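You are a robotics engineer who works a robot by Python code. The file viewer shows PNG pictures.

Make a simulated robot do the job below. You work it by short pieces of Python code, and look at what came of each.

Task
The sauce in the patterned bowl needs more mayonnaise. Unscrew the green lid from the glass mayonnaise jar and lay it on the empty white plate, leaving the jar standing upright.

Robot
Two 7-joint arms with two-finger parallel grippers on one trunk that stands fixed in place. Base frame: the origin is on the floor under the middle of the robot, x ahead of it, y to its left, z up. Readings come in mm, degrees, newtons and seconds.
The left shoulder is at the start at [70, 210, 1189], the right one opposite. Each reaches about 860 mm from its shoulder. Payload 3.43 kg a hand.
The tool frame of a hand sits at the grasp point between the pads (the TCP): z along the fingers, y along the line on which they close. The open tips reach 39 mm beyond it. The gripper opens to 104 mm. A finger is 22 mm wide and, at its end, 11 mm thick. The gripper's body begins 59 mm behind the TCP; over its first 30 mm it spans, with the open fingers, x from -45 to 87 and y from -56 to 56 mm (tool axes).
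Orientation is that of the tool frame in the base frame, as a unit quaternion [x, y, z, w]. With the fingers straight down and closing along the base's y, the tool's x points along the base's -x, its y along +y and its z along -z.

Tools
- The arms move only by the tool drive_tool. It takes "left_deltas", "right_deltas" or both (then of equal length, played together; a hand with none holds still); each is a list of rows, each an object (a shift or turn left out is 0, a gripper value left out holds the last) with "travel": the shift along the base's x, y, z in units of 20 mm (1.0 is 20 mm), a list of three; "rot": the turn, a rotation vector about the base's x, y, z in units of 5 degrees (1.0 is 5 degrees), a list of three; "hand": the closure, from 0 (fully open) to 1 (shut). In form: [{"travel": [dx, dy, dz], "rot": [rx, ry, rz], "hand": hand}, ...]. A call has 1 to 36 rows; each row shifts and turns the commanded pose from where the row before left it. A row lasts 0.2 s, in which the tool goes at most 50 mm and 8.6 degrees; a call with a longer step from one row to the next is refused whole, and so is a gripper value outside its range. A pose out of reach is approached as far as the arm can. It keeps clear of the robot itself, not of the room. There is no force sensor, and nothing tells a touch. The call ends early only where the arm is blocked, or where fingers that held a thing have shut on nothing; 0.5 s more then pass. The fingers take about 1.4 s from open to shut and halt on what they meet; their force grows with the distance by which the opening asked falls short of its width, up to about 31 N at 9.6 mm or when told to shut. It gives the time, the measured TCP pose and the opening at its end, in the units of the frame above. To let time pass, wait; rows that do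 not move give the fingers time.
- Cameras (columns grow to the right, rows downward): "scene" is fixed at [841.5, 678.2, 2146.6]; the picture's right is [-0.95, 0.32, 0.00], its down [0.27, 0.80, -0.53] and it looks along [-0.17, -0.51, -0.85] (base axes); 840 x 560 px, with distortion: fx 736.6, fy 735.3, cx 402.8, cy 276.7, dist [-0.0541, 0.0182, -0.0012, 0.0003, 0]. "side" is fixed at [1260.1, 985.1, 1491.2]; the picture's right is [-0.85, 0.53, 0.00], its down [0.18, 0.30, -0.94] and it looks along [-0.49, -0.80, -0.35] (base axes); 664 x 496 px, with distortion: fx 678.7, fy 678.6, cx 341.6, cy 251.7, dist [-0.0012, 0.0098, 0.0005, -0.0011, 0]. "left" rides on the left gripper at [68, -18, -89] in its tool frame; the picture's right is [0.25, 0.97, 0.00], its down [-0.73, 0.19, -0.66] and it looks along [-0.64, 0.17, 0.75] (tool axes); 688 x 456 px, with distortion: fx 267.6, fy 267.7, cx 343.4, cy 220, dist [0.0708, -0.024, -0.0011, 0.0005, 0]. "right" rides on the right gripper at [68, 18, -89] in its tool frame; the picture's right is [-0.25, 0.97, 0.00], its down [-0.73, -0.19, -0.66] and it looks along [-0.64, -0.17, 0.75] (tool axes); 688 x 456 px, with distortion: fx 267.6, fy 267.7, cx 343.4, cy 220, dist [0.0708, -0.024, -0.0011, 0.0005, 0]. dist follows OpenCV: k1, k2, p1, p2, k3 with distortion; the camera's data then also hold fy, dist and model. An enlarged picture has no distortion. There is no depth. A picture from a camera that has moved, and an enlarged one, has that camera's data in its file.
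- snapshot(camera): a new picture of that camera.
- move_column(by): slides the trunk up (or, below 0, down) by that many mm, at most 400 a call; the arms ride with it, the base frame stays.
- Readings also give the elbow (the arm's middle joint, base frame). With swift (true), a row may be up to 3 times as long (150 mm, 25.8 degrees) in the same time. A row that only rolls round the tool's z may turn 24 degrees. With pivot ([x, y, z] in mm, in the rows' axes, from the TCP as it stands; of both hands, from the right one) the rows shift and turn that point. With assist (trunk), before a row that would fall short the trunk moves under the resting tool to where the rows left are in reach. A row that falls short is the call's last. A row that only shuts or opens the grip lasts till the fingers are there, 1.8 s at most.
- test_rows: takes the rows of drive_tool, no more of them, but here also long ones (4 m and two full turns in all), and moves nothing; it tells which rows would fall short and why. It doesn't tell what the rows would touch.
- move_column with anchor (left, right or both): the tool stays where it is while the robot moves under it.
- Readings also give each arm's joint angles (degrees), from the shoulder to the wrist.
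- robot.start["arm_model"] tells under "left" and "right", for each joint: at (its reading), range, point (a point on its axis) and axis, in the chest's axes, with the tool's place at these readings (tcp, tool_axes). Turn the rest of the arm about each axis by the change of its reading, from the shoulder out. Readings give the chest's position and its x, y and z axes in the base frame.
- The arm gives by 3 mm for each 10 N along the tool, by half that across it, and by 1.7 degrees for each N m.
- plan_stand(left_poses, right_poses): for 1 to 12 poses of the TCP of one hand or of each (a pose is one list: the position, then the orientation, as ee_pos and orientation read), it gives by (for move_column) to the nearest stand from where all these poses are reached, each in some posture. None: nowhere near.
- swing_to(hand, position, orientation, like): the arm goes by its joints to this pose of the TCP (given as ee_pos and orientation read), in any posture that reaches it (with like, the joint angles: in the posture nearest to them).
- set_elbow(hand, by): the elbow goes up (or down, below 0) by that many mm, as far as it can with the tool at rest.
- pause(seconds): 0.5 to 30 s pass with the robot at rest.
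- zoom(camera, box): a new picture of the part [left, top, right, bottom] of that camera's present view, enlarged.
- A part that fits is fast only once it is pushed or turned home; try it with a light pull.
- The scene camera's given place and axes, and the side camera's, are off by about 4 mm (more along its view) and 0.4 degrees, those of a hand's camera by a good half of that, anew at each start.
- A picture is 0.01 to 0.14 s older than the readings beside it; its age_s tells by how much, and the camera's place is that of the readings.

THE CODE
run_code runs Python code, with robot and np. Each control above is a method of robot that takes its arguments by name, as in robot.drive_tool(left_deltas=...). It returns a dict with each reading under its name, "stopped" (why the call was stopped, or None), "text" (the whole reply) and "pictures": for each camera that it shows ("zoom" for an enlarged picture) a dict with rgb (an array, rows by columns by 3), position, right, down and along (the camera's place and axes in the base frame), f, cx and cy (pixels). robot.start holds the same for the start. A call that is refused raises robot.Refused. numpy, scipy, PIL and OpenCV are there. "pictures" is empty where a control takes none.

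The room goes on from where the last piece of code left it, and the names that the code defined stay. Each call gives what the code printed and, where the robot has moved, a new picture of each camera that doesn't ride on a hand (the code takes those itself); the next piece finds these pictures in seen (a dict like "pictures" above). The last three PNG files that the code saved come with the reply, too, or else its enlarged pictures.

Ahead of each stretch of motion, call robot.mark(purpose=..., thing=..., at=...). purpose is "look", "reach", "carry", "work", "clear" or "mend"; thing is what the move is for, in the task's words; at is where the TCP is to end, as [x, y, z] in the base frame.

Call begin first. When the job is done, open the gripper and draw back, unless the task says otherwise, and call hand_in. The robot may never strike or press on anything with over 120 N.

Request:
begin()

```text
The code runs in /workdir/runs/start0.
t: 0.0
left_ee_pos: [359.3, 264.9, 1257.0]
left_orientation: [0.0, 1.0, -0.001, -0.001]
left_finger_gap: 104.0
left_joint angles: [-9.2, 146.5, 44.1, 113.2, -80.8, 59.3, 146.8]
left_elbow: [140.9, 389.3, 1491.4]
right_ee_pos: [442.9, -55.0, 1198.1]
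right_orientation: [0.0, 1.0, -0.001, -0.001]
right_finger_gap: 104.1
right_joint angles: [138.1, 12.8, -103.2, 96.6, -83.7, 46.1, 170.8]
right_elbow: [311.5, -258.1, 1445.5]
trunk travel left (down, up): [-684.0, 256.0]
chest position: [5.0, -0.1, 1189.1]
chest axes: [[1.0, -0.0002, -0.003], [0.0002, 1.0, -0.0009], [0.003, 0.0009, 1.0]]
at 0 s; pictures: scene, side
```

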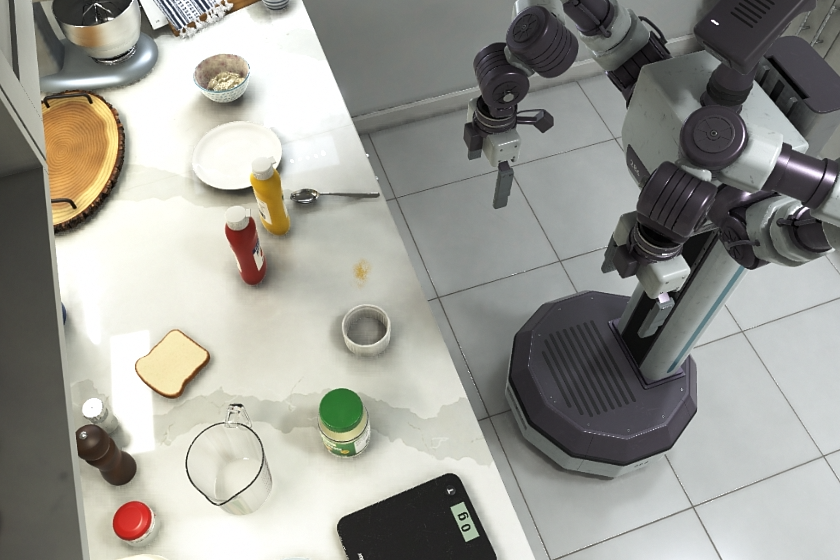

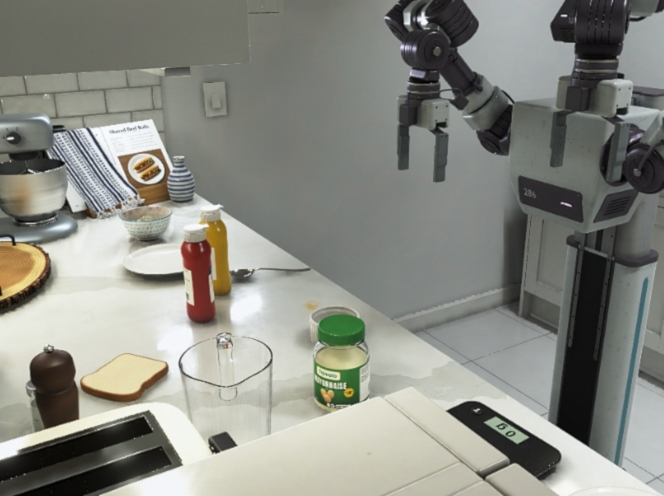

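```python
from PIL import Image
import cv2, json
print(robot.start.keys())
print(robot.start['arm_model'])
for k,p in robot.start['pictures'].items():
    print(k,{a:b for a,b in p.items() if a!='rgb'})
z1=robot.zoom(camera='scene',box=[290,370,400,480])['pictures']['zoom']
z2=robot.zoom(camera='side',box=[280,300,400,420])['pictures']['zoom']
for n,z in (('z1',z1),('z2',z2)):
    print(z['rgb'].shape,{a:b for a,b in z.items() if a!='rgb'})
    Image.fromarray(z['rgb']).save(n+'.png')
```

```text
dict_keys(['stopped', 'text', 't', 'left_ee_pos', 'left_orientation', 'left_finger_gap', 'left_joint angles', 'left_elbow', 'right_ee_pos', 'right_orientation', 'right_finger_gap', 'right_joint angles', 'right_elbow', 'trunk travel left (down, up)', 'chest position', 'chest axes', 'pictures', 'arm_model'])
{'left': {'at': [-9.2, 146.47, 44.11, 113.16, -80.81, 59.3, 146.8], 'range': [[-66.0, 170.0], [-23.0, 147.0], [-147.0, 147.0], [2.0, 144.0], [-84.0, 84.0], [-115.0, 115.0], [-172.0, 172.0]], 'point': [[66.4, 137.8, 0.6], [66.4, 208.5, 0.6], [80.3, 267.2, 88.4], [136.1, 386.8, 301.3], [295.3, 227.7, 309.8], [350.0, 263.4, 271.4], [350.3, 263.4, 216.4]], 'axis': [[0.0, -1.0, -0.0009], [0.9876, 0.0001, -0.1569], [-0.1308, -0.5516, -0.8238], [0.6253, 0.5989, -0.5003], [-0.4228, -0.2789, -0.8622], [-0.5476, 0.8367, -0.0021], [-0.0051, -0.0009, 1.0]], 'slides': [False, False, False, False, False, False, False], 'tcp': [351.0, 263.6, 71.9], 'tool_axes': [[-1.0, -0.0001, -0.0051], [-0.0001, 1.0, 0.0009], [0.0051, 0.0009, -1.0]]}, 'right': {'at': [138.08, 12.77, -103.24, 96.59, -83.66, 46.08, 170.82], 'range': [[-66.0, 170.0], [-23.0, 147.0], [-147.0, 147.0], [2.0, 144.0], [-84.0, 84.0], [-115.0, 115.0], [-172.0, 172.0]], 'point': [[66.4, -139.9, 0.3], [66.4, -210.6, 0.3], [135.6, -234.2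, 77.8], [306.5, -260.5, 258.9], [380.2, -47.8, 264.1], [434.3, -56.4, 211.9], [434.6, -56.4, 156.9]], 'axis': [[0.0, -1.0, -0.0009], [0.7461, 0.0006, -0.6658], [0.6494, -0.2216, 0.7274], [-0.6926, 0.2227, 0.6861], [0.6811, -0.1113, 0.7237], [0.1596, 0.9872, 0.0016], [0.005, 0.0008, -1.0]], 'slides': [False, False, False, False, False, False, False], 'tcp': [435.3, -56.3, 12.4], 'tool_axes': [[-1.0, 0.0001, -0.005], [0.0001, 1.0, 0.0008], [0.005, 0.0008, -1.0]]}}
scene {'position': array([ 841.5,  678.2, 2146.6]), 'right': array([-0.9465,  0.3226,  0.    ]), 'down': array([ 0.2728,  0.8004, -0.5339]), 'along': array([-0.1722, -0.5053, -0.8456]), 'f': 736.6, 'cx': 402.8, 'cy': 276.7, 'fy': 735.3, 'dist': array([-0.0541,  0.0182, -0.0012,  0.0003,  0.    ]), 'model': 'radial', 'age_s': 0.023}
right {'position': array([ 374.8,  -35.8, 1288.2]), 'right': array([ 0.2534,  0.9674, -0.001 ]), 'down': array([ 0.7307, -0.1907,  0.6555]), 'along': array([ 0.634 , -0.1669, -0.7552]), 'f': 267.6, 'cx': 343.4, 'cy': 220.0, 'fy': 267.7, 'dist': array([ 0.0708, -0.024 , -0.0011,  0.0005,  0.    ]), 'model': 'radial', 'age_s': 0.043}
left {'position': array([ 291.3,  247.8, 1348.7]), 'right': array([-0.2533,  0.9674, -0.0012]), 'down': array([0.7302, 0.192 , 0.6556]), 'along': array([ 0.6345,  0.1652, -0.755 ]), 'f': 267.6, 'cx': 343.4, 'cy': 220.0, 'fy': 267.7, 'dist': array([ 0.0708, -0.024 , -0.0011,  0.0005,  0.    ]), 'model': 'radial', 'age_s': 0.037}
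side {'position': array([1260.1,  985.1, 1491.2]), 'right': array([-0.8508,  0.5255,  0.    ]), 'down': array([ 0.1843,  0.2983, -0.9365]), 'along': array([-0.4922, -0.7967, -0.3507]), 'f': 678.7, 'cx': 341.6, 'cy': 251.7, 'fy': 678.6, 'dist': array([-0.0012,  0.0098,  0.0005, -0.0011,  0.    ]), 'model': 'radial', 'age_s': 0.023}
(564, 840, 3) {'position': array([ 841.5,  678.2, 2146.6]), 'right': array([-0.9465,  0.3226,  0.    ]), 'down': array([ 0.2728,  0.8004, -0.5339]), 'along': array([-0.1722, -0.5053, -0.8456]), 'f': 3729.3, 'cx': 714.5, 'cy': -473.7, 'age_s': 0.023}
(498, 664, 3) {'position': array([1260.1,  985.1, 1491.2]), 'right': array([-0.8508,  0.5255,  0.    ]), 'down': array([ 0.1843,  0.2983, -0.9365]), 'along': array([-0.4922, -0.7967, -0.3507]), 'f': 2815.3, 'cx': 338.4, 'cy': -200.3, 'age_s': 0.023}
at 0 s; pictures: z1.png, z2.png
```

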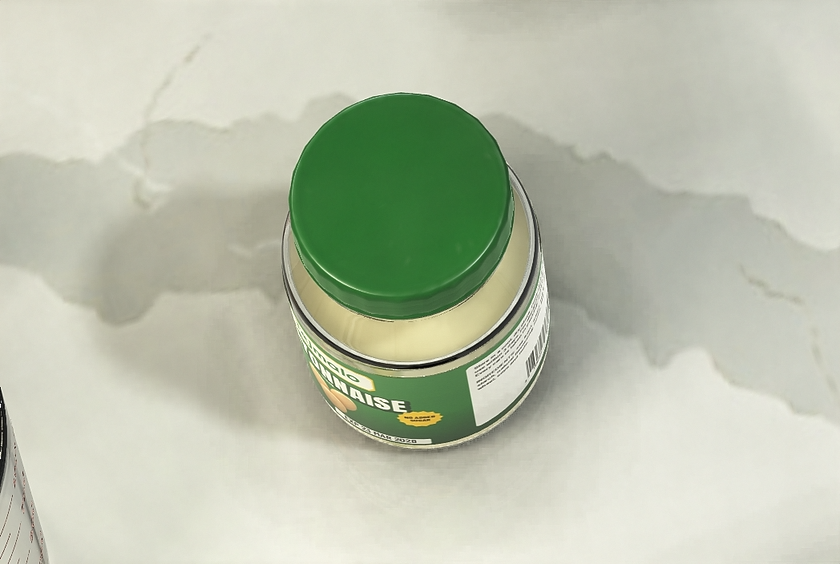

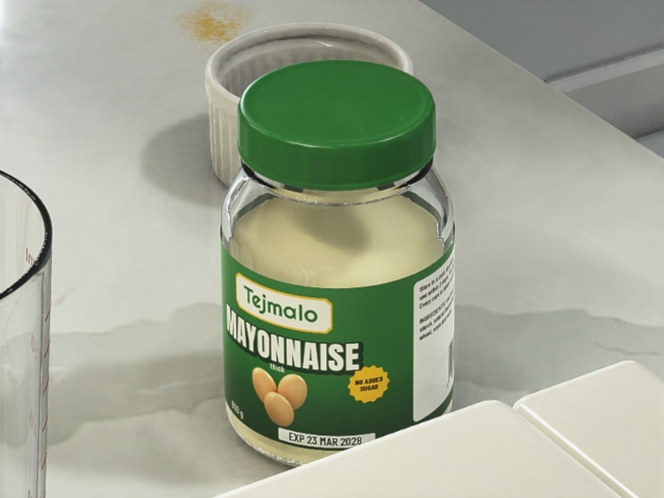

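```python
S=robot.start['pictures']
def ray(p,u,v):
    if 'dist' in p:
        K=np.array([[p['f'],0,p['cx']],[0,p.get('fy',p['f']),p['cy']],[0,0,1]])
        x,y=cv2.undistortPoints(np.array([[[u,v]]],float),K,np.array(p['dist']))[0,0]
    else:
        x=(u-p['cx'])/p['f'];y=(v-p['cy'])/p['f']
    d=np.array(p['along'])+x*np.array(p['right'])+y*np.array(p['down'])
    return np.array(p['position'],float),d/np.linalg.norm(d)
def tri(*obs):
    A=np.zeros((3,3));b=np.zeros(3);rs=[]
    for p,u,v in obs:
        o,d=ray(p,u,v);M=np.eye(3)-np.outer(d,d);A+=M;b+=M@o;rs.append((o,M))
    X=np.linalg.solve(A,b)
    return X.round(1),[round(float(np.linalg.norm(M@(X-o))),1) for o,M in rs]
def onz(p,u,v,z):
    o,d=ray(p,u,v);return (o+d*(z-o[2])/d[2]).round(1)
def proj(p,X):
    X=np.atleast_2d(np.array(X,float))-p['position']
    c=np.stack([X@p['right'],X@p['down'],X@p['along']],1)
    if 'dist' in p:
        K=np.array([[p['f'],0,p['cx']],[0,p.get('fy',p['f']),p['cy']],[0,0,1]])
        return cv2.projectPoints(c,np.zeros(3),np.zeros(3),K,np.array(p['dist']))[0][:,0]
    return np.stack([c[:,0]/c[:,2]*p['f']+p['cx'],c[:,1]/c[:,2]*p['f']+p['cy']],1)
print(tri((z1,401,194),(z2,336,103)))
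z3=robot.zoom(camera='scene',box=[170,40,400,300])['pictures']['zoom']
z4=robot.zoom(camera='side',box=[100,190,320,340])['pictures']['zoom']
Image.fromarray(z3['rgb']).save('z3.png');Image.fromarray(z4['rgb']).save('z4.png')
Image.fromarray(np.vstack([S['left']['rgb'],S['right']['rgb']])).save('h.png')
```

```text
(array([ 789.7,  221.2, 1040.5]), [0.4, 0.4])
at 0 s; pictures: z3.png, z4.png, h.png
```

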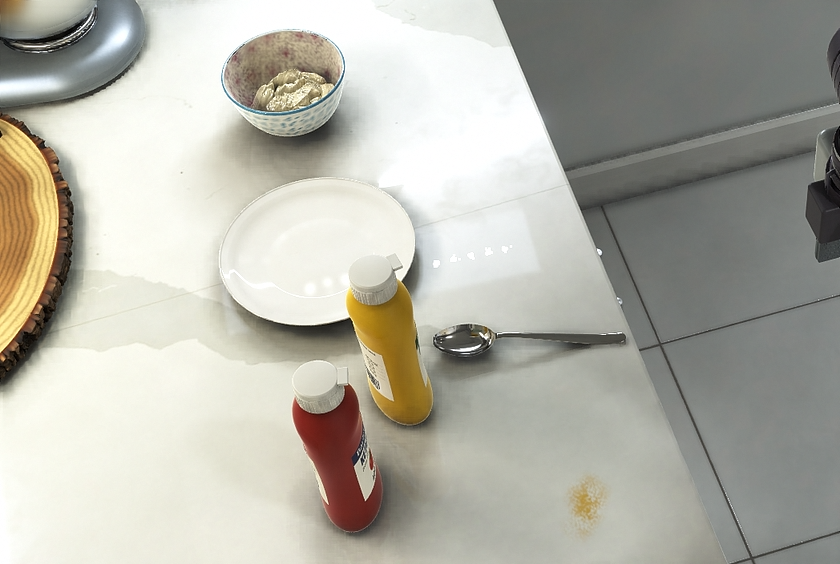

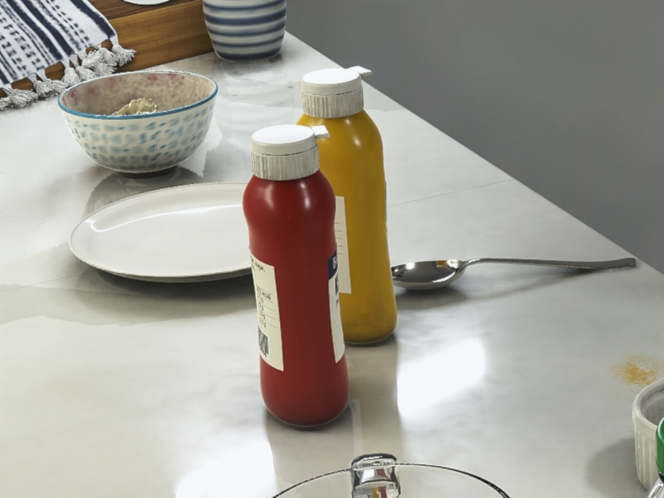

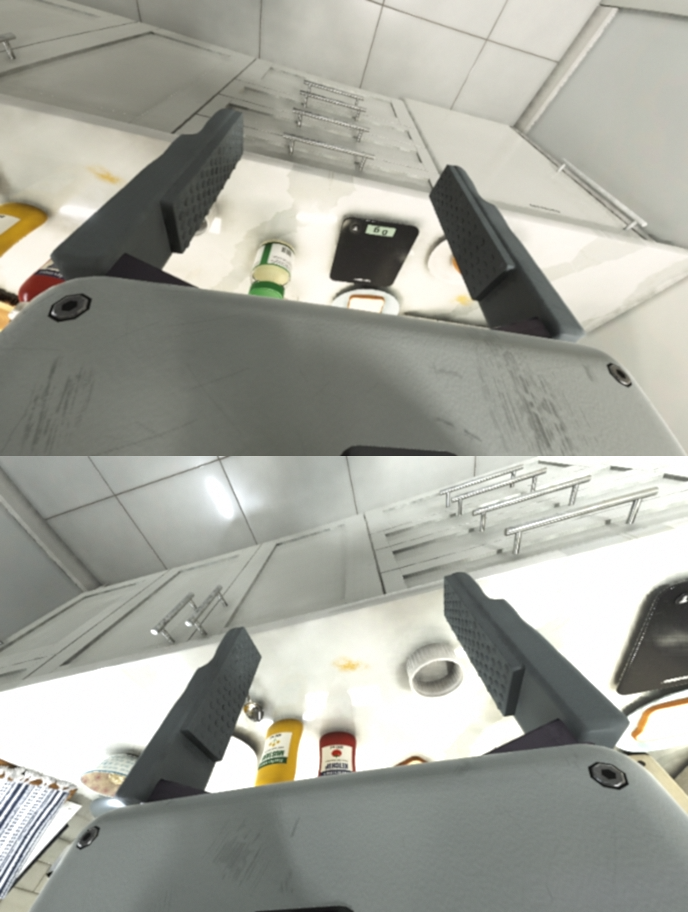

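```python
print('spoon tip',tri((z3,625,339),(z4,635,262)))
print('stain',tri((z3,586,500),(z4,637,370)))
print('ketchup top',tri((z3,314,378),(z4,282,136)))
print('mustard top',tri((z3,370,271),(z4,330,78)))
print('bowl',tri((z3,283,72),(z4,138,94)))
from scipy.optimize import least_squares
def fitcirc(obs,x0,zfix=None):
    def res(x):
        r=[]
        for p,pts in obs:
            for u,v in pts:
                o,d=ray(p,u,v);z=x[2] if zfix is None else zfix
                X=o+d*(z-o[2])/d[2]
                r.append(np.hypot(X[0]-x[0],X[1]-x[1])-x[3])
        return r
    s=least_squares(res,x0);return s.x.round(1),np.round(s.fun,1)
print('plate',fitcirc([(z3,[(219,258),(330,177),(415,240),(300,325),(250,207),(240,305),(390,194)]),(z4,[(69,240),(160,280),(210,183),(100,209),(100,267),(240,272)])],[800,-300,920,90]))
for z in (900,910):
    print(z,'jar base',onz(z1,430,449,z))
    for n,u,v in [('edge',305,5),('edge',385,195),('edge',535,555),('ramekin',366,335),('scale',337,521),('scale',456,473),('scale',495,555),('jug',238,485),('bread',173,365)]:
        print(n,onz(S['scene'],u,v,z))
print('ramekin rim',tri((S['scene'],366,326),(z2,308,70)))
print('jug rim',tri((S['scene'],225,461),(S['side'],226,360)))
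print('jug handle',tri((S['scene'],236,408),(S['side'],224,337)))
```

```text
spoon tip (array([ 570.9, -266.9,  914.4]), [1.1, 1.1])
stain (array([663.6, -97.9, 914.9]), [0.8, 0.8])
ketchup top (array([ 867.6, -174.1, 1092.7]), [1.4, 1.4])
mustard top (array([ 797.4, -273.4, 1092.9]), [1.2, 1.2])
bowl (array([ 817.7, -678.3,  977.6]), [1.2, 1.2])
plate (array([ 834. , -466.6,  929.4,  100. ]), array([ 1. ,  1. , -2.9, -1.6, -1.7,  1. ,  0.3, -1.5,  4.1,  2.6, -0.4,
       -2.7,  0.7]))
900 jar base [800.1 255.  900. ]
edge [ 558.2 -952.2  900. ]
edge [ 556.7 -276.4  900. ]
edge [557.3 511.1 900. ]
ramekin [696.6  35.3 900. ]
scale [846.7 354.  900. ]
scale [630.1 341.4 900. ]
scale [618.9 489.7 900. ]
jug [990.3 241.8 900. ]
bread [1057.9  -20.   900. ]
910 jar base [800.4 258.4 910. ]
edge [ 560.4 -939.2  910. ]
edge [ 559.  -268.7  910. ]
edge [559.5 512.5 910. ]
ramekin [697.7  40.5 910. ]
scale [846.7 356.6 910. ]
scale [631.8 344.1 910. ]
scale [620.6 491.3 910. ]
jug [989.1 245.3 910. ]
bread [1056.2  -14.4  910. ]
ramekin rim (array([697.2,  47.9, 957.9]), [0.7, 0.7])
jug rim (array([ 982.7,  253.4, 1054.9]), [0.1, 0.1])
jug handle (array([ 950.1,  166.8, 1040.3]), [0.3, 0.3])
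at 0 s; pictures: none, as the robot has not moved
```

```python
print('lid top',fitcirc([(z1,[(291,195),(400,93),(510,195),(400,295),(322,124),(478,124)]),(z2,[(240,103),(336,59),(434,103),(336,147)])],[790,221,1040,35]))
def circ(c,r,n=90):
    t=np.linspace(0,2*np.pi,n);return np.stack([c[0]+r*np.cos(t),c[1]+r*np.sin(t),np.full(n,c[2])],1)
def overlay(p,cs,name=None,sc=1):
    im=np.ascontiguousarray(p['rgb']).copy()
    if sc!=1: im=cv2.resize(im,None,fx=sc,fy=sc,interpolation=cv2.INTER_CUBIC)
    for C in cs:
        for q in (proj(p,C)+0.5)*sc-0.5:
            if abs(q).max()<1e4: cv2.circle(im,(int(round(q[0])),int(round(q[1]))),1,(255,0,0),-1)
    if name: Image.fromarray(im).save(name)
    return im
cs=[circ([789.7,221.2,1040],35),circ([789.7,221.2,1021],35.5),circ([789.7,221.2,995],42),circ([789.7,221.2,918],42)]
overlay(z1,cs,'o1.png',1.5);overlay(z2,cs,'o2.png',2);
z5=robot.zoom(camera='scene',box=[280,280,580,560])['pictures']['zoom'];Image.fromarray(z5['rgb']).save('z5.png')
```

```text
lid top (array([ 789.9,  221.1, 1041. ,   34.3]), array([ 0.4, -0. , -0.1, -0.9,  1. , -1.1, -1. ,  0.1,  1.2,  0.4]))
at 0 s; pictures: o1.png, o2.png, z5.png
```

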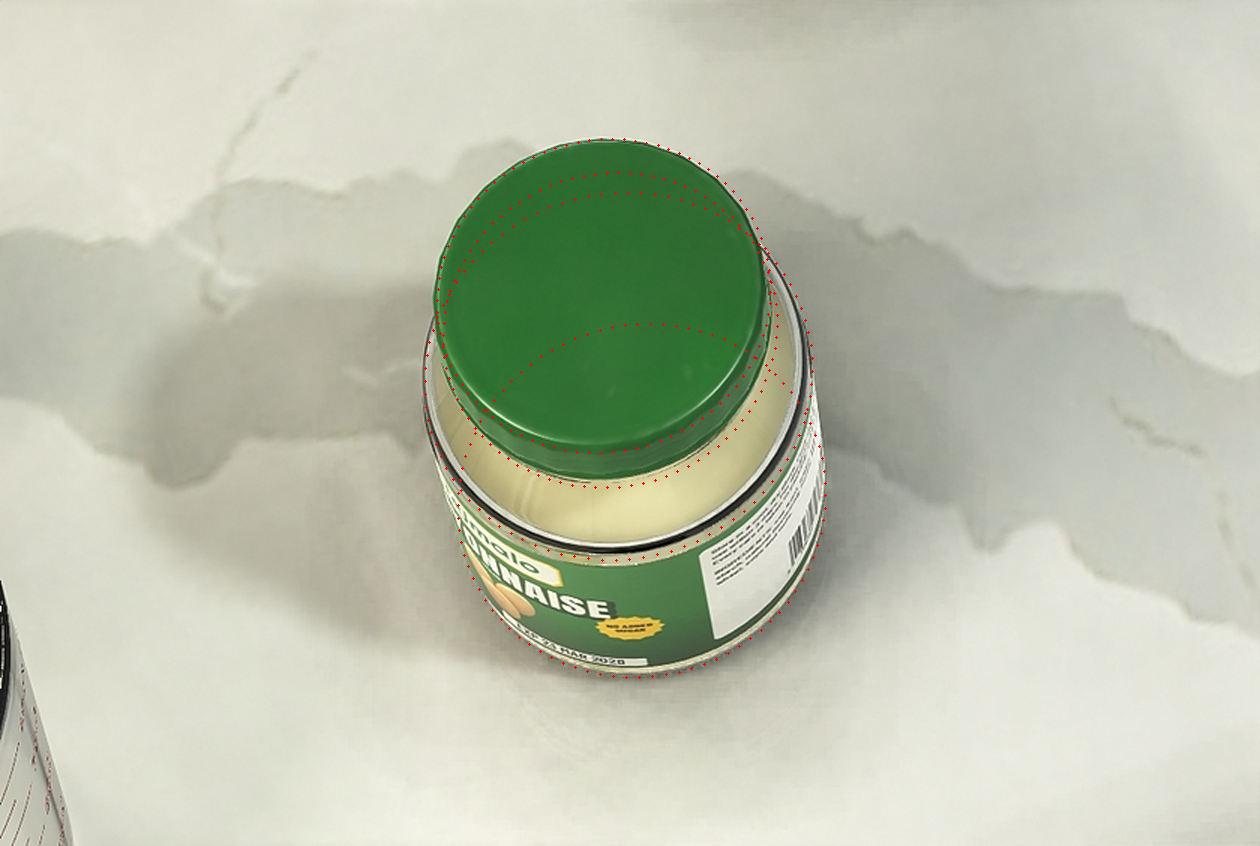

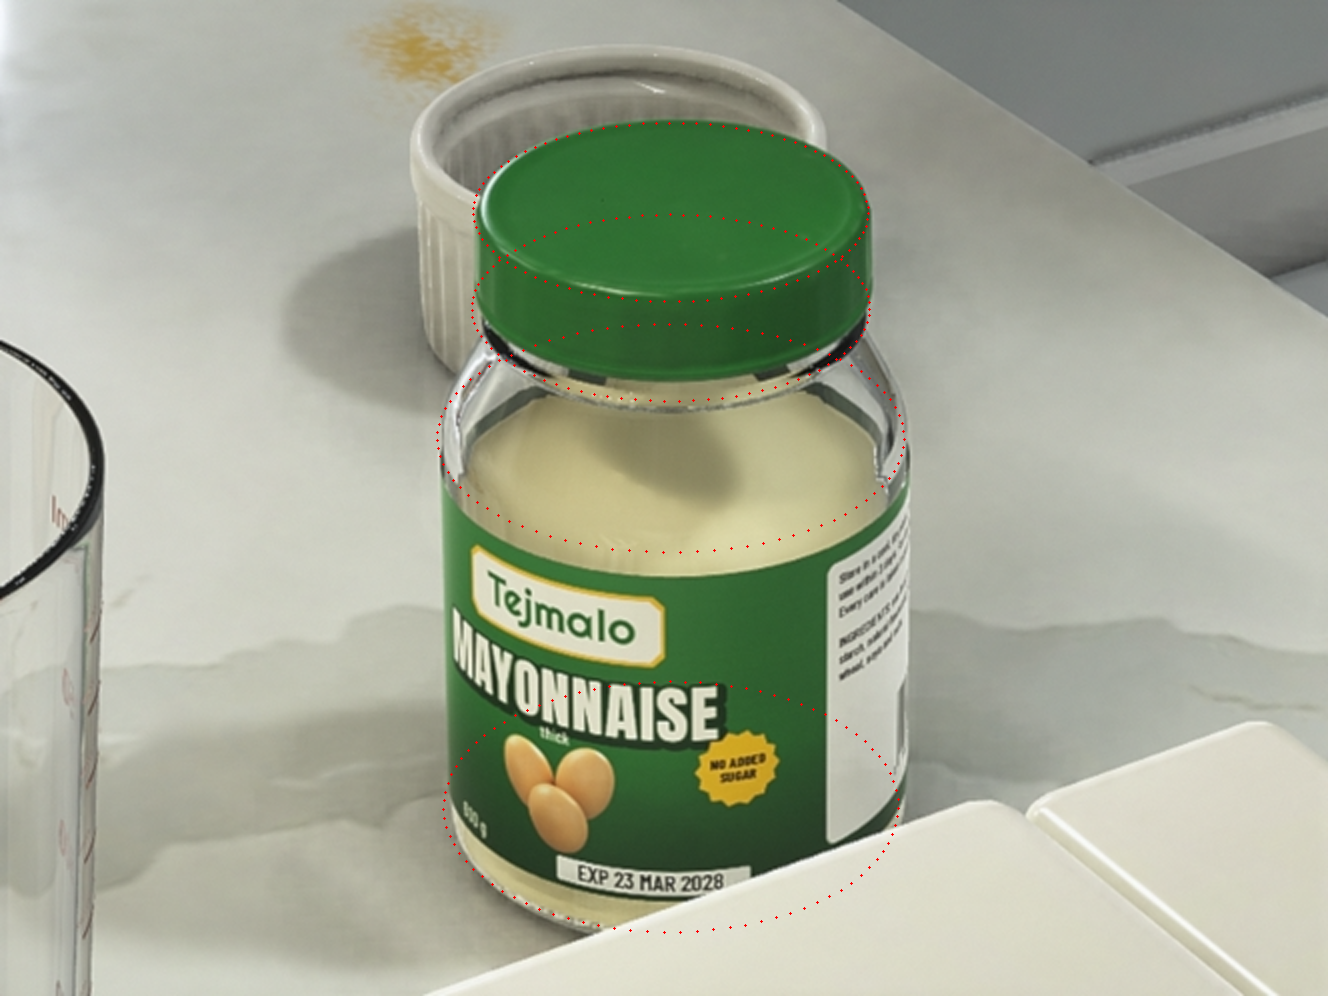

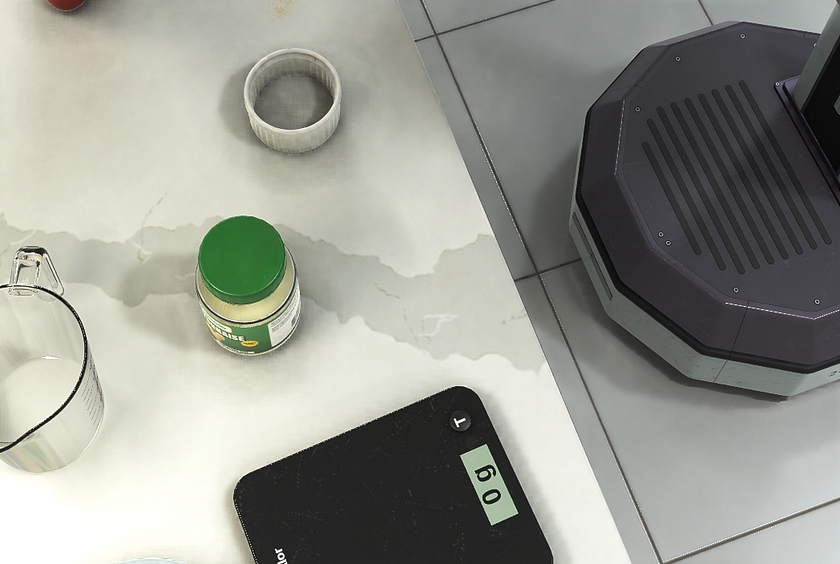

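```python
from scipy.spatial.transform import Rotation as R, Slerp
g1=robot.zoom(camera='scene',box=[440,0,620,220])['pictures']['zoom'];Image.fromarray(g1['rgb']).save('g1.png')
g2=robot.zoom(camera='side',box=[360,0,520,190])['pictures']['zoom'];Image.fromarray(g2['rgb']).save('g2.png')
g3=robot.zoom(camera='scene',box=[580,150,760,350])['pictures']['zoom'];Image.fromarray(g3['rgb']).save('g3.png')
def ori(az,tilt):
    # fingers point to azimuth az, 'tilt' from straight down; camera (tool x) on top/outward
    a=np.radians(az);t=np.radians(tilt)
    h=np.array([np.cos(a),np.sin(a),0]);u=np.array([0,0,1.])
    z=h*np.sin(t)-u*np.cos(t);x=h*np.cos(t)+u*np.sin(t)
    return R.from_matrix(np.stack([x,np.cross(z,x),z],1))
def pose(p,r): return [float(v) for v in p]+[float(v) for v in r.as_quat()]
def ps(**k):
    try:
        return robot.plan_stand(**k)['text']
    except robot.Refused as e: return 'REF '+str(e)
print(ps(right_poses=[pose([790,221,1065],ori(0,0))]))
print(ps(left_poses=[pose([790,221,1065],ori(0,0))]))
for t in (0,30,40,45,50,55,60):
    r=ori(-18.6,t);print(t,ps(right_poses=[pose(np.array([825,-464,935])-r.apply([0,0,29]),r)]))
for p in ([620,130],[620,100],[615,-50],[560,150]):
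    print(p,ps(right_poses=[pose(p+[1065],ori(0,0))]))
```

```text
by: None
by: None
0 by: None
30 by: None
40 by: None
45 by: None
50 by: -100.0
55 by: -100.0
60 by: -100.0
[620, 130] by: None
[620, 100] by: None
[615, -50] by: 0.0
[560, 150] by: None
at 0 s; pictures: scene, side, g1.png, g2.png, g3.png
```

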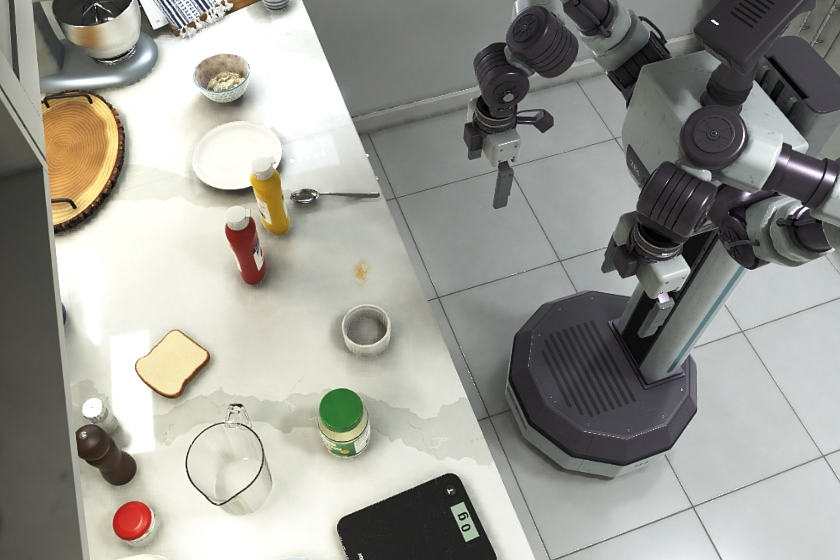

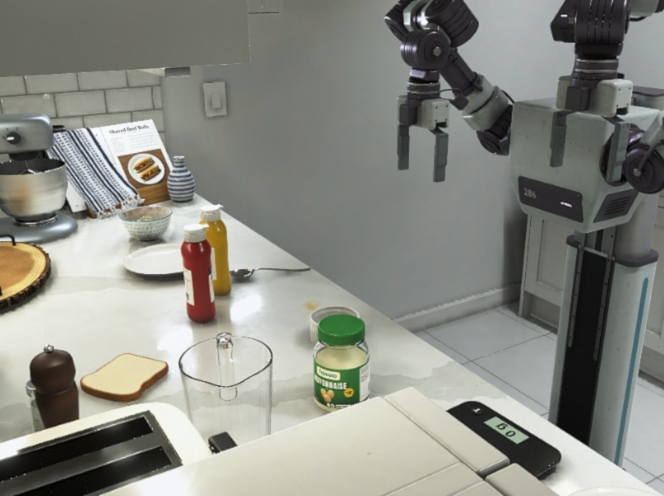

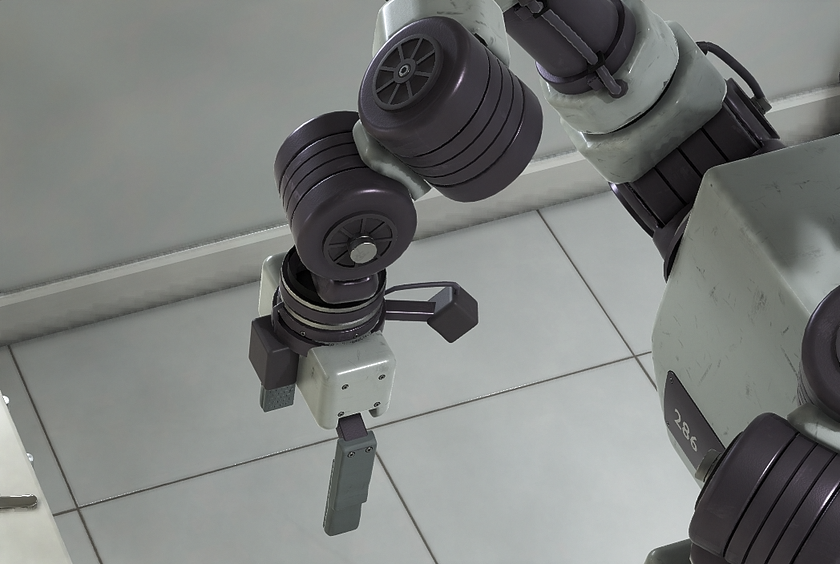

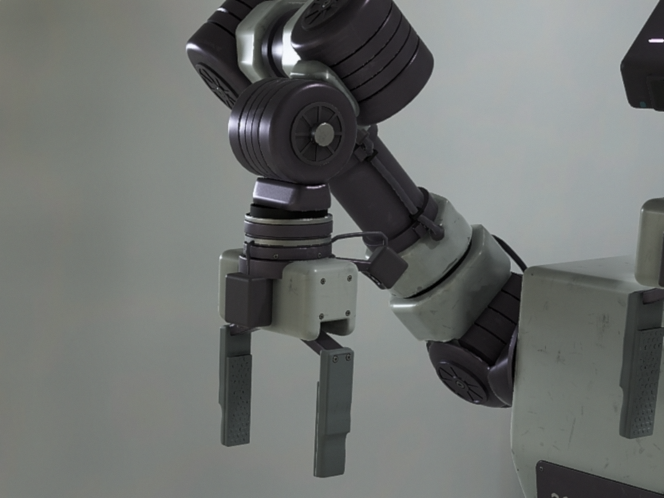

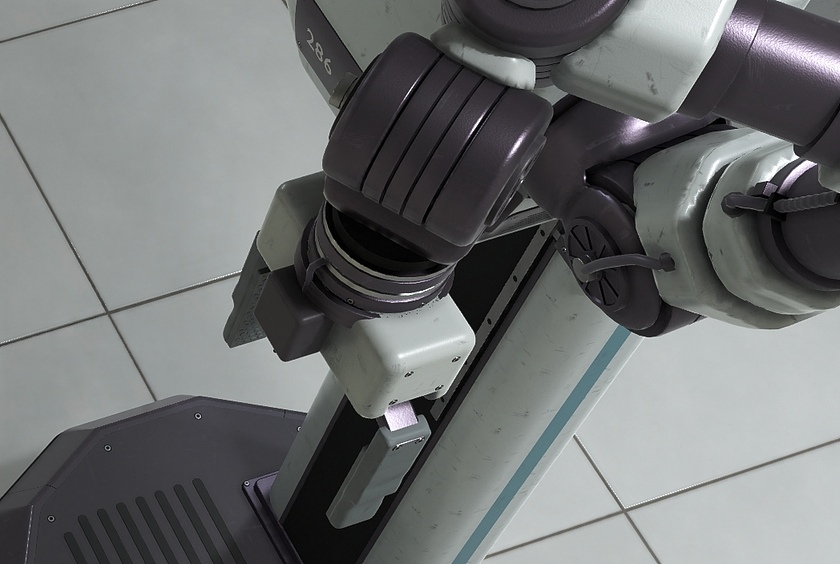

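```python
AM=robot.start['arm_model']
def fk(hand,q,chest_z=1189.1,full=False):
    m=AM[hand];Rr=np.eye(3);t=np.zeros(3);pts=[];axs=[]
    for i in range(7):
        p=np.array(m['point'][i]);a=np.array(m['axis'][i]);a=a/np.linalg.norm(a)
        pts.append(Rr@p+t);axs.append(Rr@a)
        Ri=R.from_rotvec(a*np.radians(q[i]-m['at'][i])).as_matrix()
        t=Rr@(p-Ri@p)+t;Rr=Rr@Ri
    C=np.array(robot.start['chest axes']).T;c=np.array([5,-0.1,chest_z])
    P=C@(Rr@np.array(m['tcp'])+t)+c;O=C@Rr@np.array(m['tool_axes']).T
    if full: return P,R.from_matrix(O),[C@p+c for p in pts],[C@a for a in axs]
    return P,R.from_matrix(O)
for h in ('left','right'):
    P,O=fk(h,robot.start[h+'_joint angles']);print(P,O.as_quat())
    P,O,pts,ax=fk(h,[0]*7,full=True);print(P.round(0),O.as_matrix().round(2));print(np.round(pts));print(np.round(ax,2))
def ik(hand,P,O,q0,cz=1189.1,w=0.02):
    rg=np.array(AM[hand]['range']);q0=np.clip(np.array(q0,float),rg[:,0]+1.01,rg[:,1]-1.01)
    def res(q):
        p,o=fk(hand,q,cz);return np.r_[p-P,np.degrees((o*O.inv()).as_rotvec())*4,w*(q-q0)]
    s=least_squares(res,q0,bounds=(rg[:,0]+1,rg[:,1]-1),max_nfev=60)
    return s.x.round(1),round(float(np.linalg.norm(s.fun[:6])),1)
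def sols(hand,P,O,cz,n=14,seed=0):
    rg=np.array(AM[hand]['range']);rs=np.random.RandomState(seed)
    for i in range(n):
        q,e=ik(hand,np.array(P,float),O,rs.uniform(rg[:,0],rg[:,1]),cz)
        if e<1.5: print(hand,q,e,'elbow',fk(hand,q,cz,True)[2][3].round(0))
print('jar');sols('left',[770,221,965],ori(0,80),1189)
print('lid');sols('right',[615,-50,1065],ori(0,0),1189)
r=ori(-18.6,55);print('plate');sols('right',np.array([825,-464,935])-r.apply([0,0,29]),r,1130)
```

```text
[ 356.14943435  263.47272343 1259.56893124] [2.70577298e-04 9.99999528e-01 4.50272687e-04 8.17313052e-04]
[ 71. 209. 336.] [[-1.  0. -0.]
 [ 0.  1.  0.]
 [ 0.  0. -1.]]
[[  71.  138. 1189.]
 [  71.  208. 1189.]
 [  71.  208. 1083.]
 [ 102.  208.  834.]
 [  71.  208.  611.]
 [  71.  208.  535.]
 [  71.  209.  480.]]
[[-0. -1.  0.]
 [ 1. -0.  0.]
 [ 0. -0.  1.]
 [-0. -1. -0.]
 [ 1. -0. -0.]
 [-0. -1. -0.]
 [ 0. -0.  1.]]
[ 440.16944381  -56.57805771 1200.53097192] [8.85039421e-05 9.99999469e-01 1.00762748e-04 1.02138247e-03]
[  71. -211.  336.] [[-1.  0. -0.]
 [ 0.  1.  0.]
 [ 0.  0. -1.]]
[[  71. -140. 1189.]
 [  71. -211. 1189.]
 [  71. -211. 1083.]
 [ 102. -211.  834.]
 [  71. -211.  611.]
 [  71. -211.  535.]
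 [  71. -211.  480.]]
[[-0. -1.  0.]
 [-1.  0. -0.]
 [-0.  0. -1.]
 [-0. -1. -0.]
 [-1.  0.  0.]
 [-0. -1. -0.]
 [-0.  0. -1.]]
jar
left [  50.2   33.1  -59.8   80.9   14.1  -37.9 -124.2] 0.0 elbow [ 321.  380. 1001.]
left [ 33.2  -5.8  11.3  81.3  -5.2 -34.3 171. ] 0.1 elbow [290. 178. 909.]
left [  44.    28.8  -47.    81.1   11.7  -36.4 -134.3] 0.0 elbow [310. 360. 972.]
left [  52.9   34.4  -65.1   80.9   14.9  -38.5 -120.2] 0.0 elbow [ 325.  386. 1013.]
left [  35.4   16.6  -22.4   81.3    5.5  -34.3 -155.8] 0.0 elbow [293. 299. 925.]
left [  40.4   25.1  -38.3   81.2    9.7  -35.6 -141.6] 0.0 elbow [303. 342. 954.]
left [  88.8   32.6 -128.7   80.7   18.4  -47.6  -71.2] 0.1 elbow [ 383.  380. 1164.]
left [  34.3   13.5  -17.3   81.3    4.   -34.1 -160.6] 0.0 elbow [291. 283. 918.]
left [  97.2   25.8 -146.    80.8   16.4  -50.5  -53.5] 0.0 elbow [ 399.  348. 1205.]
left [  32.8    6.5   -6.7   81.3    0.6  -33.8 -171. ] 0.0 elbow [288. 245. 909.]
lid
right [ 114.7   -5.8 -123.    45.8  -83.    41.9  -43.1] 0.0 elbow [ 397. -150. 1321.]
right [ 114.7   -5.8 -122.9   45.9  -83.    41.8  -43.1] 0.1 elbow [ 397. -150. 1321.]
right [ 114.7   -5.9 -123.    45.8  -83.    41.9  -43.1] 0.0 elbow [ 397. -149. 1321.]
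right [ 123.6   -6.2 -142.6   61.9  -52.1   54.5  -19. ] 0.0 elbow [ 377. -154. 1363.]
plate
right [ 75.1  38.6 -55.6  47.6 -37.1 -35.1 -98.4] 0.0 elbow [ 359. -413. 1071.]
right [ 58.8  13.3  13.8  53.6   5.8 -58.  171. ] 0.0 elbow [ 381. -300.  977.]
right [ 58.8  13.3  13.8  53.6   5.8 -58.  171. ] 0.0 elbow [ 381. -300.  977.]
right [ 71.7  -0.2  47.8  48.7  33.7 -43.9 116. ] 0.1 elbow [ 415. -232. 1038.]
right [  67.6   35.2  -34.9   48.7  -33.8  -43.7 -115.6] 0.0 elbow [ 358. -401. 1039.]
right [ 89.3  -2.5  93.4  48.1  35.7 -20.7  72.2] 0.1 elbow [ 427. -225. 1124.]
right [  62.3   30.7  -18.9   50.5  -27.7  -50.4 -132.1] 0.0 elbow [ 359. -384. 1011.]
right [  63.9   32.4  -24.1   49.8  -30.1  -48.2 -126.2] 0.0 elbow [ 359. -391. 1020.]
right [ 83.9  39.9 -78.9  47.6 -37.2 -25.9 -81.7] 0.0 elbow [ 362. -416. 1105.]
right [  66.9   34.8  -32.9   48.9  -33.2  -44.5 -117.4] 0.0 elbow [ 358. -400. 1036.]
right [105.6   7.6 146.   52.7  16.   -3.   25.6] 0.0 elbow [ 415. -274. 1200.]
right [ 103.9   33.  -139.    51.4  -23.7   -6.7  -39.5] 0.0 elbow [ 376. -387. 1182.]
right [ 83.4  39.9 -77.6  47.5 -37.2 -26.4 -82.6] 0.1 elbow [ 362. -416. 1103.]
right [  57.9   20.2    2.9   53.4   -9.   -57.6 -165.9] 0.0 elbow [ 369. -335.  979.]
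at 0 s; pictures: none, as the robot has not moved
```

```python
st=dict(robot.start)
def cur(h): return np.array(st[h+'_ee_pos'],float),R.from_quat(st[h+'_orientation'])
def row(dp=(0,0,0),dr=(0,0,0),hand=None):
    r={'travel':[float(v)/20 for v in dp],'rot':[float(v)/5 for v in dr]}
    if hand is not None: r['hand']=float(hand)
    return r
def rows_from(P0,O0,seq):
    out=[]
    for s in seq:
        P,O=s[0],s[1]
        out.append(row(np.array(P)-P0,np.degrees((O*O0.inv()).as_rotvec()),s[2] if len(s)>2 else None));P0,O0=np.array(P,float),O
    return out
def test(**k):
    try: return robot.test_rows(**k)['text']
    except robot.Refused as e: return 'REF '+str(e)
P0,O0=cur('left')
Pp=np.array([640,221,992.])
for sgn in (1,-1):
    seq=[]
    for s in np.linspace(0,1,25)[1:]:
        seq.append((P0+(Pp-P0)*s,ori(0,80*s)*R.from_euler('z',sgn*180*(1-s),degrees=True)))
    seq+=[([770,221,965],ori(0,80)),([770,221,1040],ori(0,80)),([610,-57,1040],ori(-40,80)),([610,-57,965],ori(-40,80))]
    print(sgn,test(left_deltas=rows_from(P0,O0,seq)))
P0,O0=cur('right')
seq=[([625,-70,1130],ori(170,0)),([625,-70,1065],ori(170,0))]+[([625,-70,1065],ori(170+a,0)) for a in range(20,341,20)]
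print(test(right_deltas=rows_from(P0,O0,seq)))
```

```text
1 left hand would fall short: row 3, 4, 5, 6, 7, 8, 9, 10, 11, 12, 13, 14, 15, 16, 17, 18, 19, 20, 21, 22, 23, 24, 25, 26, 27, 28 (row 3: joint 5, 7 at its end (1 is at the shoulder); short by 13.0 mm and 5.0 degrees; another posture of the arm reaches the last pose; with assist the robot looks for a place from which the rows are in reach)
-1 left hand would fall short: row 23, 24, 25, 26, 27, 28 (row 23: joint 1, 2 at its end (1 is at the shoulder); short by 4.0 mm and 2.0 degrees; another posture of the arm reaches the last pose; with assist the robot looks for a place from which the rows are in reach)
every row is in reach
at 0 s; pictures: scene, side
```

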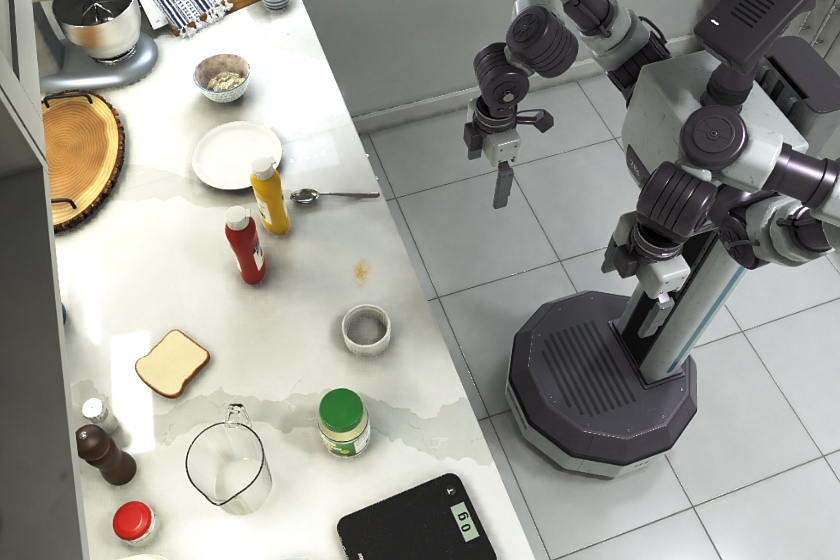

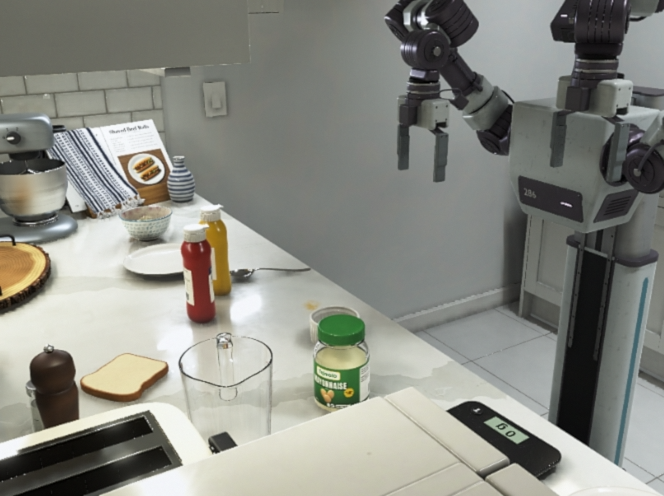

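```python
qs=np.array(st['left_joint angles'])
Pp=np.array([650,221,1000.])
for q3 in (-60,-80,-100,-120):
    q,e=ik('left',Pp,ori(0,80),[60,50,q3,110,30,-45,-90]);print('target',q,e)
    for s in np.linspace(0,1,9):
        P,O,pts,ax=fk('left',qs+(q-qs)*s,full=True);print('  ',P.round(),O.apply([0,0,1]).round(2),'elbow',pts[3].round(),'wrist',pts[5].round())
    for P,O in [([770,221,965],ori(0,80)),([770,221,1040],ori(0,80)),([690,80,1040],ori(-20,80)),([610,-57,1040],ori(-40,80)),([610,-57,965],ori(-40,80))]:
        q,e=ik('left',np.array(P,float),O,q);pts=fk('left',q,full=True)[2];print('  ->',q,e,pts[3].round(),pts[4].round(),pts[5].round())
```

```text
target [  53.8   48.8  -78.6  112.6   32.8  -56.5 -126.1] 0.0
   [ 356.  263. 1260.] [ 0.  0. -1.] elbow [ 142.  387. 1490.] wrist [ 356.  263. 1459.]
   [ 407.  334. 1242.] [ 0.28 -0.14 -0.95] elbow [ 104.  452. 1447.] wrist [ 352.  361. 1432.]
   [ 454.  389. 1216.] [ 0.53 -0.25 -0.81] elbow [  79.  506. 1386.] wrist [ 348.  439. 1377.]
   [ 501.  423. 1183.] [ 0.74 -0.31 -0.6 ] elbow [  71.  543. 1313.] wrist [ 353.  484. 1302.]
   [ 546.  434. 1146.] [ 0.88 -0.29 -0.37] elbow [  84.  562. 1236.] wrist [ 370.  491. 1220.]
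   [ 589.  417. 1107.] [ 0.96 -0.22 -0.19] elbow [ 116.  561. 1164.] wrist [ 398.  461. 1145.]
   [ 624.  374. 1068.] [ 0.99 -0.12 -0.1 ] elbow [ 164.  542. 1104.] wrist [ 427.  398. 1088.]
   [ 646.  306. 1032.] [ 0.99 -0.04 -0.1 ] elbow [ 222.  506. 1063.] wrist [ 448.  313. 1052.]
   [ 650.  221. 1000.] [ 0.98  0.   -0.17] elbow [ 282.  456. 1043.] wrist [ 454.  221. 1035.]
  -> [  57.5   36.   -73.7   80.8   16.1  -39.6 -113.9] 0.0 [ 333.  394. 1033.] [513. 265. 990.] [573. 221. 999.]
  -> [  62.6   38.6  -67.8   87.7    4.3  -45.9 -110.2] 0.0 [ 339.  408. 1064.] [ 518.  272. 1065.] [ 573.  221. 1075.]
  -> [  61.    36.6  -70.7  103.9    1.1  -45.  -111.1] 0.0 [ 341.  397. 1052.] [ 470.  213. 1065.] [ 505.  147. 1074.]
  -> [  61.8   28.4  -74.2  109.8   -3.9  -40.6 -111.2] 0.0 [ 363.  352. 1042.] [ 444.  143. 1067.] [ 460.   69. 1075.]
  -> [  53.8   27.3  -78.6  103.6    8.5  -33.5 -122.3] 0.0 [ 341.  345. 1000.] [432. 139. 988.] [459.  70. 999.]
target [  61.7   49.8  -89.9  112.5   35.6  -57.6 -121.2] 0.0
   [ 356.  263. 1260.] [ 0.  0. -1.] elbow [ 142.  387. 1490.] wrist [ 356.  263. 1459.]
   [ 406.  339. 1243.] [ 0.28 -0.13 -0.95] elbow [ 100.  452. 1448.] wrist [ 349.  365. 1433.]
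   [ 452.  398. 1215.] [ 0.54 -0.24 -0.8 ] elbow [  72.  506. 1386.] wrist [ 344.  445. 1376.]
   [ 498.  433. 1180.] [ 0.75 -0.29 -0.6 ] elbow [  64.  543. 1313.] wrist [ 348.  491. 1298.]
   [ 544.  442. 1139.] [ 0.89 -0.27 -0.38] elbow [  79.  562. 1236.] wrist [ 367.  496. 1214.]
   [ 588.  421. 1099.] [ 0.96 -0.2  -0.2 ] elbow [ 116.  561. 1167.] wrist [ 397.  461. 1139.]
   [ 624.  371. 1061.] [ 0.99 -0.11 -0.11] elbow [ 168.  543. 1113.] wrist [ 428.  394. 1084.]
   [ 647.  301. 1028.] [ 0.99 -0.04 -0.11] elbow [ 231.  508. 1080.] wrist [ 449.  309. 1050.]
   [ 650.  221. 1000.] [ 0.98  0.   -0.17] elbow [ 294.  460. 1070.] wrist [ 453.  221. 1034.]
  -> [  63.1   37.2  -83.5   80.7   17.2  -40.9 -106.8] 0.0 [ 342.  399. 1056.] [515. 269. 996.] [ 574.  221. 1000.]
  -> [  68.5   40.1  -77.5   87.7    4.8  -46.2 -103. ] 0.0 [ 344.  415. 1089.] [ 520.  274. 1071.] [ 573.  221. 1075.]
  -> [  67.4   38.   -80.2  103.9    4.2  -45.1 -105.9] 0.0 [ 349.  404. 1079.] [ 471.  215. 1070.] [ 505.  147. 1075.]
  -> [  67.8   29.5  -83.   109.8    0.8  -40.6 -107.2] 0.0 [ 373.  357. 1070.] [ 445.  144. 1070.] [ 460.   70. 1074.]
  -> [  59.7   28.   -87.4  103.5   13.2  -34.  -117.9] 0.0 [ 355.  348. 1025.] [434. 140. 991.] [ 460.   70. 1000.]
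target [  69.9   49.8 -101.4  112.4   38.2  -58.7 -116.1] 0.0
   [ 356.  263. 1260.] [ 0.  0. -1.] elbow [ 142.  387. 1490.] wrist [ 356.  263. 1459.]
   [ 405.  344. 1243.] [ 0.29 -0.13 -0.95] elbow [  96.  453. 1448.] wrist [ 347.  370. 1433.]
   [ 449.  407. 1214.] [ 0.55 -0.23 -0.8 ] elbow [  65.  506. 1385.] wrist [ 339.  453. 1374.]
   [ 495.  443. 1174.] [ 0.76 -0.28 -0.59] elbow [  58.  544. 1310.] wrist [ 344.  498. 1292.]
   [ 542.  448. 1131.] [ 0.89 -0.26 -0.38] elbow [  76.  562. 1234.] wrist [ 365.  500. 1206.]
   [ 588.  420. 1089.] [ 0.96 -0.2  -0.21] elbow [ 117.  561. 1167.] wrist [ 397.  459. 1131.]
   [ 626.  365. 1052.] [ 0.98 -0.12 -0.13] elbow [ 175.  542. 1119.] wrist [ 429.  388. 1078.]
   [ 647.  293. 1023.] [ 0.99 -0.05 -0.13] elbow [ 241.  508. 1096.] wrist [ 450.  303. 1048.]
   [ 650.  221. 1000.] [ 0.98 -0.   -0.17] elbow [ 306.  461. 1097.] wrist [ 453.  221. 1035.]
  -> [ 68.8  37.6 -93.5  80.7  18.1 -42.2 -99.5] 0.0 [ 350.  401. 1079.] [ 517.  271. 1001.] [573. 221. 999.]
  -> [ 74.7  40.8 -87.4  87.6   5.2 -46.5 -95.8] 0.0 [ 350.  418. 1115.] [ 521.  276. 1078.] [ 574.  221. 1074.]
  -> [  74.    38.5  -90.   103.8    7.3  -45.3 -100.6] 0.0 [ 357.  406. 1108.] [ 473.  216. 1074.] [ 506.  147. 1075.]
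  -> [  74.1   29.7  -92.   109.8    5.5  -40.7 -103. ] 0.0 [ 382.  358. 1100.] [ 446.  144. 1074.] [ 460.   69. 1075.]
  -> [  65.7   27.9  -96.5  103.4   18.   -34.8 -113.5] 0.0 [ 369.  348. 1051.] [436. 141. 993.] [459.  69. 999.]
target [  78.2   48.7 -113.2  112.2   40.6  -60.1 -110.7] 0.0
   [ 356.  263. 1260.] [ 0.  0. -1.] elbow [ 142.  387. 1490.] wrist [ 356.  263. 1459.]
   [ 403.  349. 1243.] [ 0.3  -0.13 -0.95] elbow [  91.  454. 1447.] wrist [ 344.  375. 1432.]
   [ 446.  416. 1211.] [ 0.56 -0.23 -0.8 ] elbow [  59.  508. 1382.] wrist [ 334.  461. 1370.]
   [ 492.  452. 1167.] [ 0.76 -0.27 -0.59] elbow [  53.  545. 1305.] wrist [ 339.  506. 1283.]
   [ 542.  452. 1119.] [ 0.89 -0.25 -0.38] elbow [  75.  563. 1228.] wrist [ 364.  502. 1194.]
   [ 590.  416. 1075.] [ 0.96 -0.19 -0.22] elbow [ 122.  560. 1165.] wrist [ 399.  455. 1120.]
   [ 628.  354. 1041.] [ 0.98 -0.13 -0.15] elbow [ 185.  540. 1124.] wrist [ 432.  379. 1071.]
   [ 648.  282. 1016.] [ 0.99 -0.06 -0.14] elbow [ 254.  504. 1111.] wrist [ 451.  294. 1045.]
   [ 650.  221. 1000.] [ 0.98 -0.   -0.17] elbow [ 319.  457. 1125.] wrist [ 454.  221. 1034.]
  -> [  74.7   37.2 -103.5   80.6   18.6  -43.6  -92.1] 0.0 [ 360.  400. 1103.] [ 519.  273. 1007.] [ 574.  221. 1000.]
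  -> [ 81.   40.7 -97.4  87.6   5.6 -46.9 -88.5] 0.0 [ 356.  417. 1140.] [ 523.  276. 1085.] [ 574.  221. 1075.]
  -> [ 80.6  38.2 -99.9 103.8  10.3 -45.8 -95.3] 0.0 [ 364.  405. 1136.] [ 474.  216. 1078.] [ 505.  148. 1074.]
  -> [  80.4   29.2 -101.   109.8   10.2  -41.   -98.9] 0.0 [ 391.  356. 1130.] [ 447.  144. 1077.] [ 459.   69. 1075.]
  -> [  71.6   27.1 -105.4  103.2   22.7  -35.7 -109.1] 0.0 [ 382.  344. 1078.] [438. 142. 996.] [ 459.   69. 1000.]
at 0 s; pictures: none, as the robot has not moved
```

```python
Pp=np.array([670,221,992.])
q,e=ik('left',Pp,ori(0,80),[66,50,-96,110,35,-55,-116]);print(q,e)
robot.mark(purpose='reach',thing='glass mayonnaise jar',at=[772,221,972])
def upd(r):
    st.update({k:v for k,v in r.items() if k!='pictures'});print(r['text']);return r
r=upd(robot.swing_to(hand='left',position=Pp.tolist(),orientation=ori(0,80).as_quat().tolist(),like=q.tolist()))
L=robot.snapshot(camera='left')['pictures']['left']
J=np.array([789.9,221.1])
cs=[circ([*J,1040.5],35),circ([*J,1024],35),circ([*J,990],42.5),circ([*J,920],42)]
overlay(L,cs,'l.png',2);
```

```text
[  66.3   48.4  -95.1  107.5   32.3  -55.8 -114. ] 0.0
t: 6.0
left_ee_pos: [669.6, 221.7, 992.8]
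left_orientation: [0.766, 0.0, 0.643, 0.001]
left_finger_gap: 104.0
left_joint angles: [67.9, 48.3, -97.5, 108.3, 33.8, -56.6, -114.0]
left_elbow: [304.1, 452.1, 1089.9]
right_ee_pos: [442.9, -54.9, 1198.1]
right_orientation: [0.0, 1.0, -0.001, -0.001]
right_finger_gap: 104.1
right_joint angles: [138.1, 12.8, -103.1, 96.8, -83.7, 46.1, 171.0]
right_elbow: [313.5, -262.1, 1446.6]
trunk travel left (down, up): [-684.0, 256.0]
chest position: [3.5, 0.5, 1189.9]
chest axes: [[1.0, 0.0, -0.0039], [0.0, 1.0, -0.001], [0.0039, 0.001, 1.0]]
at 6 s; pictures: scene, side, l.png
```

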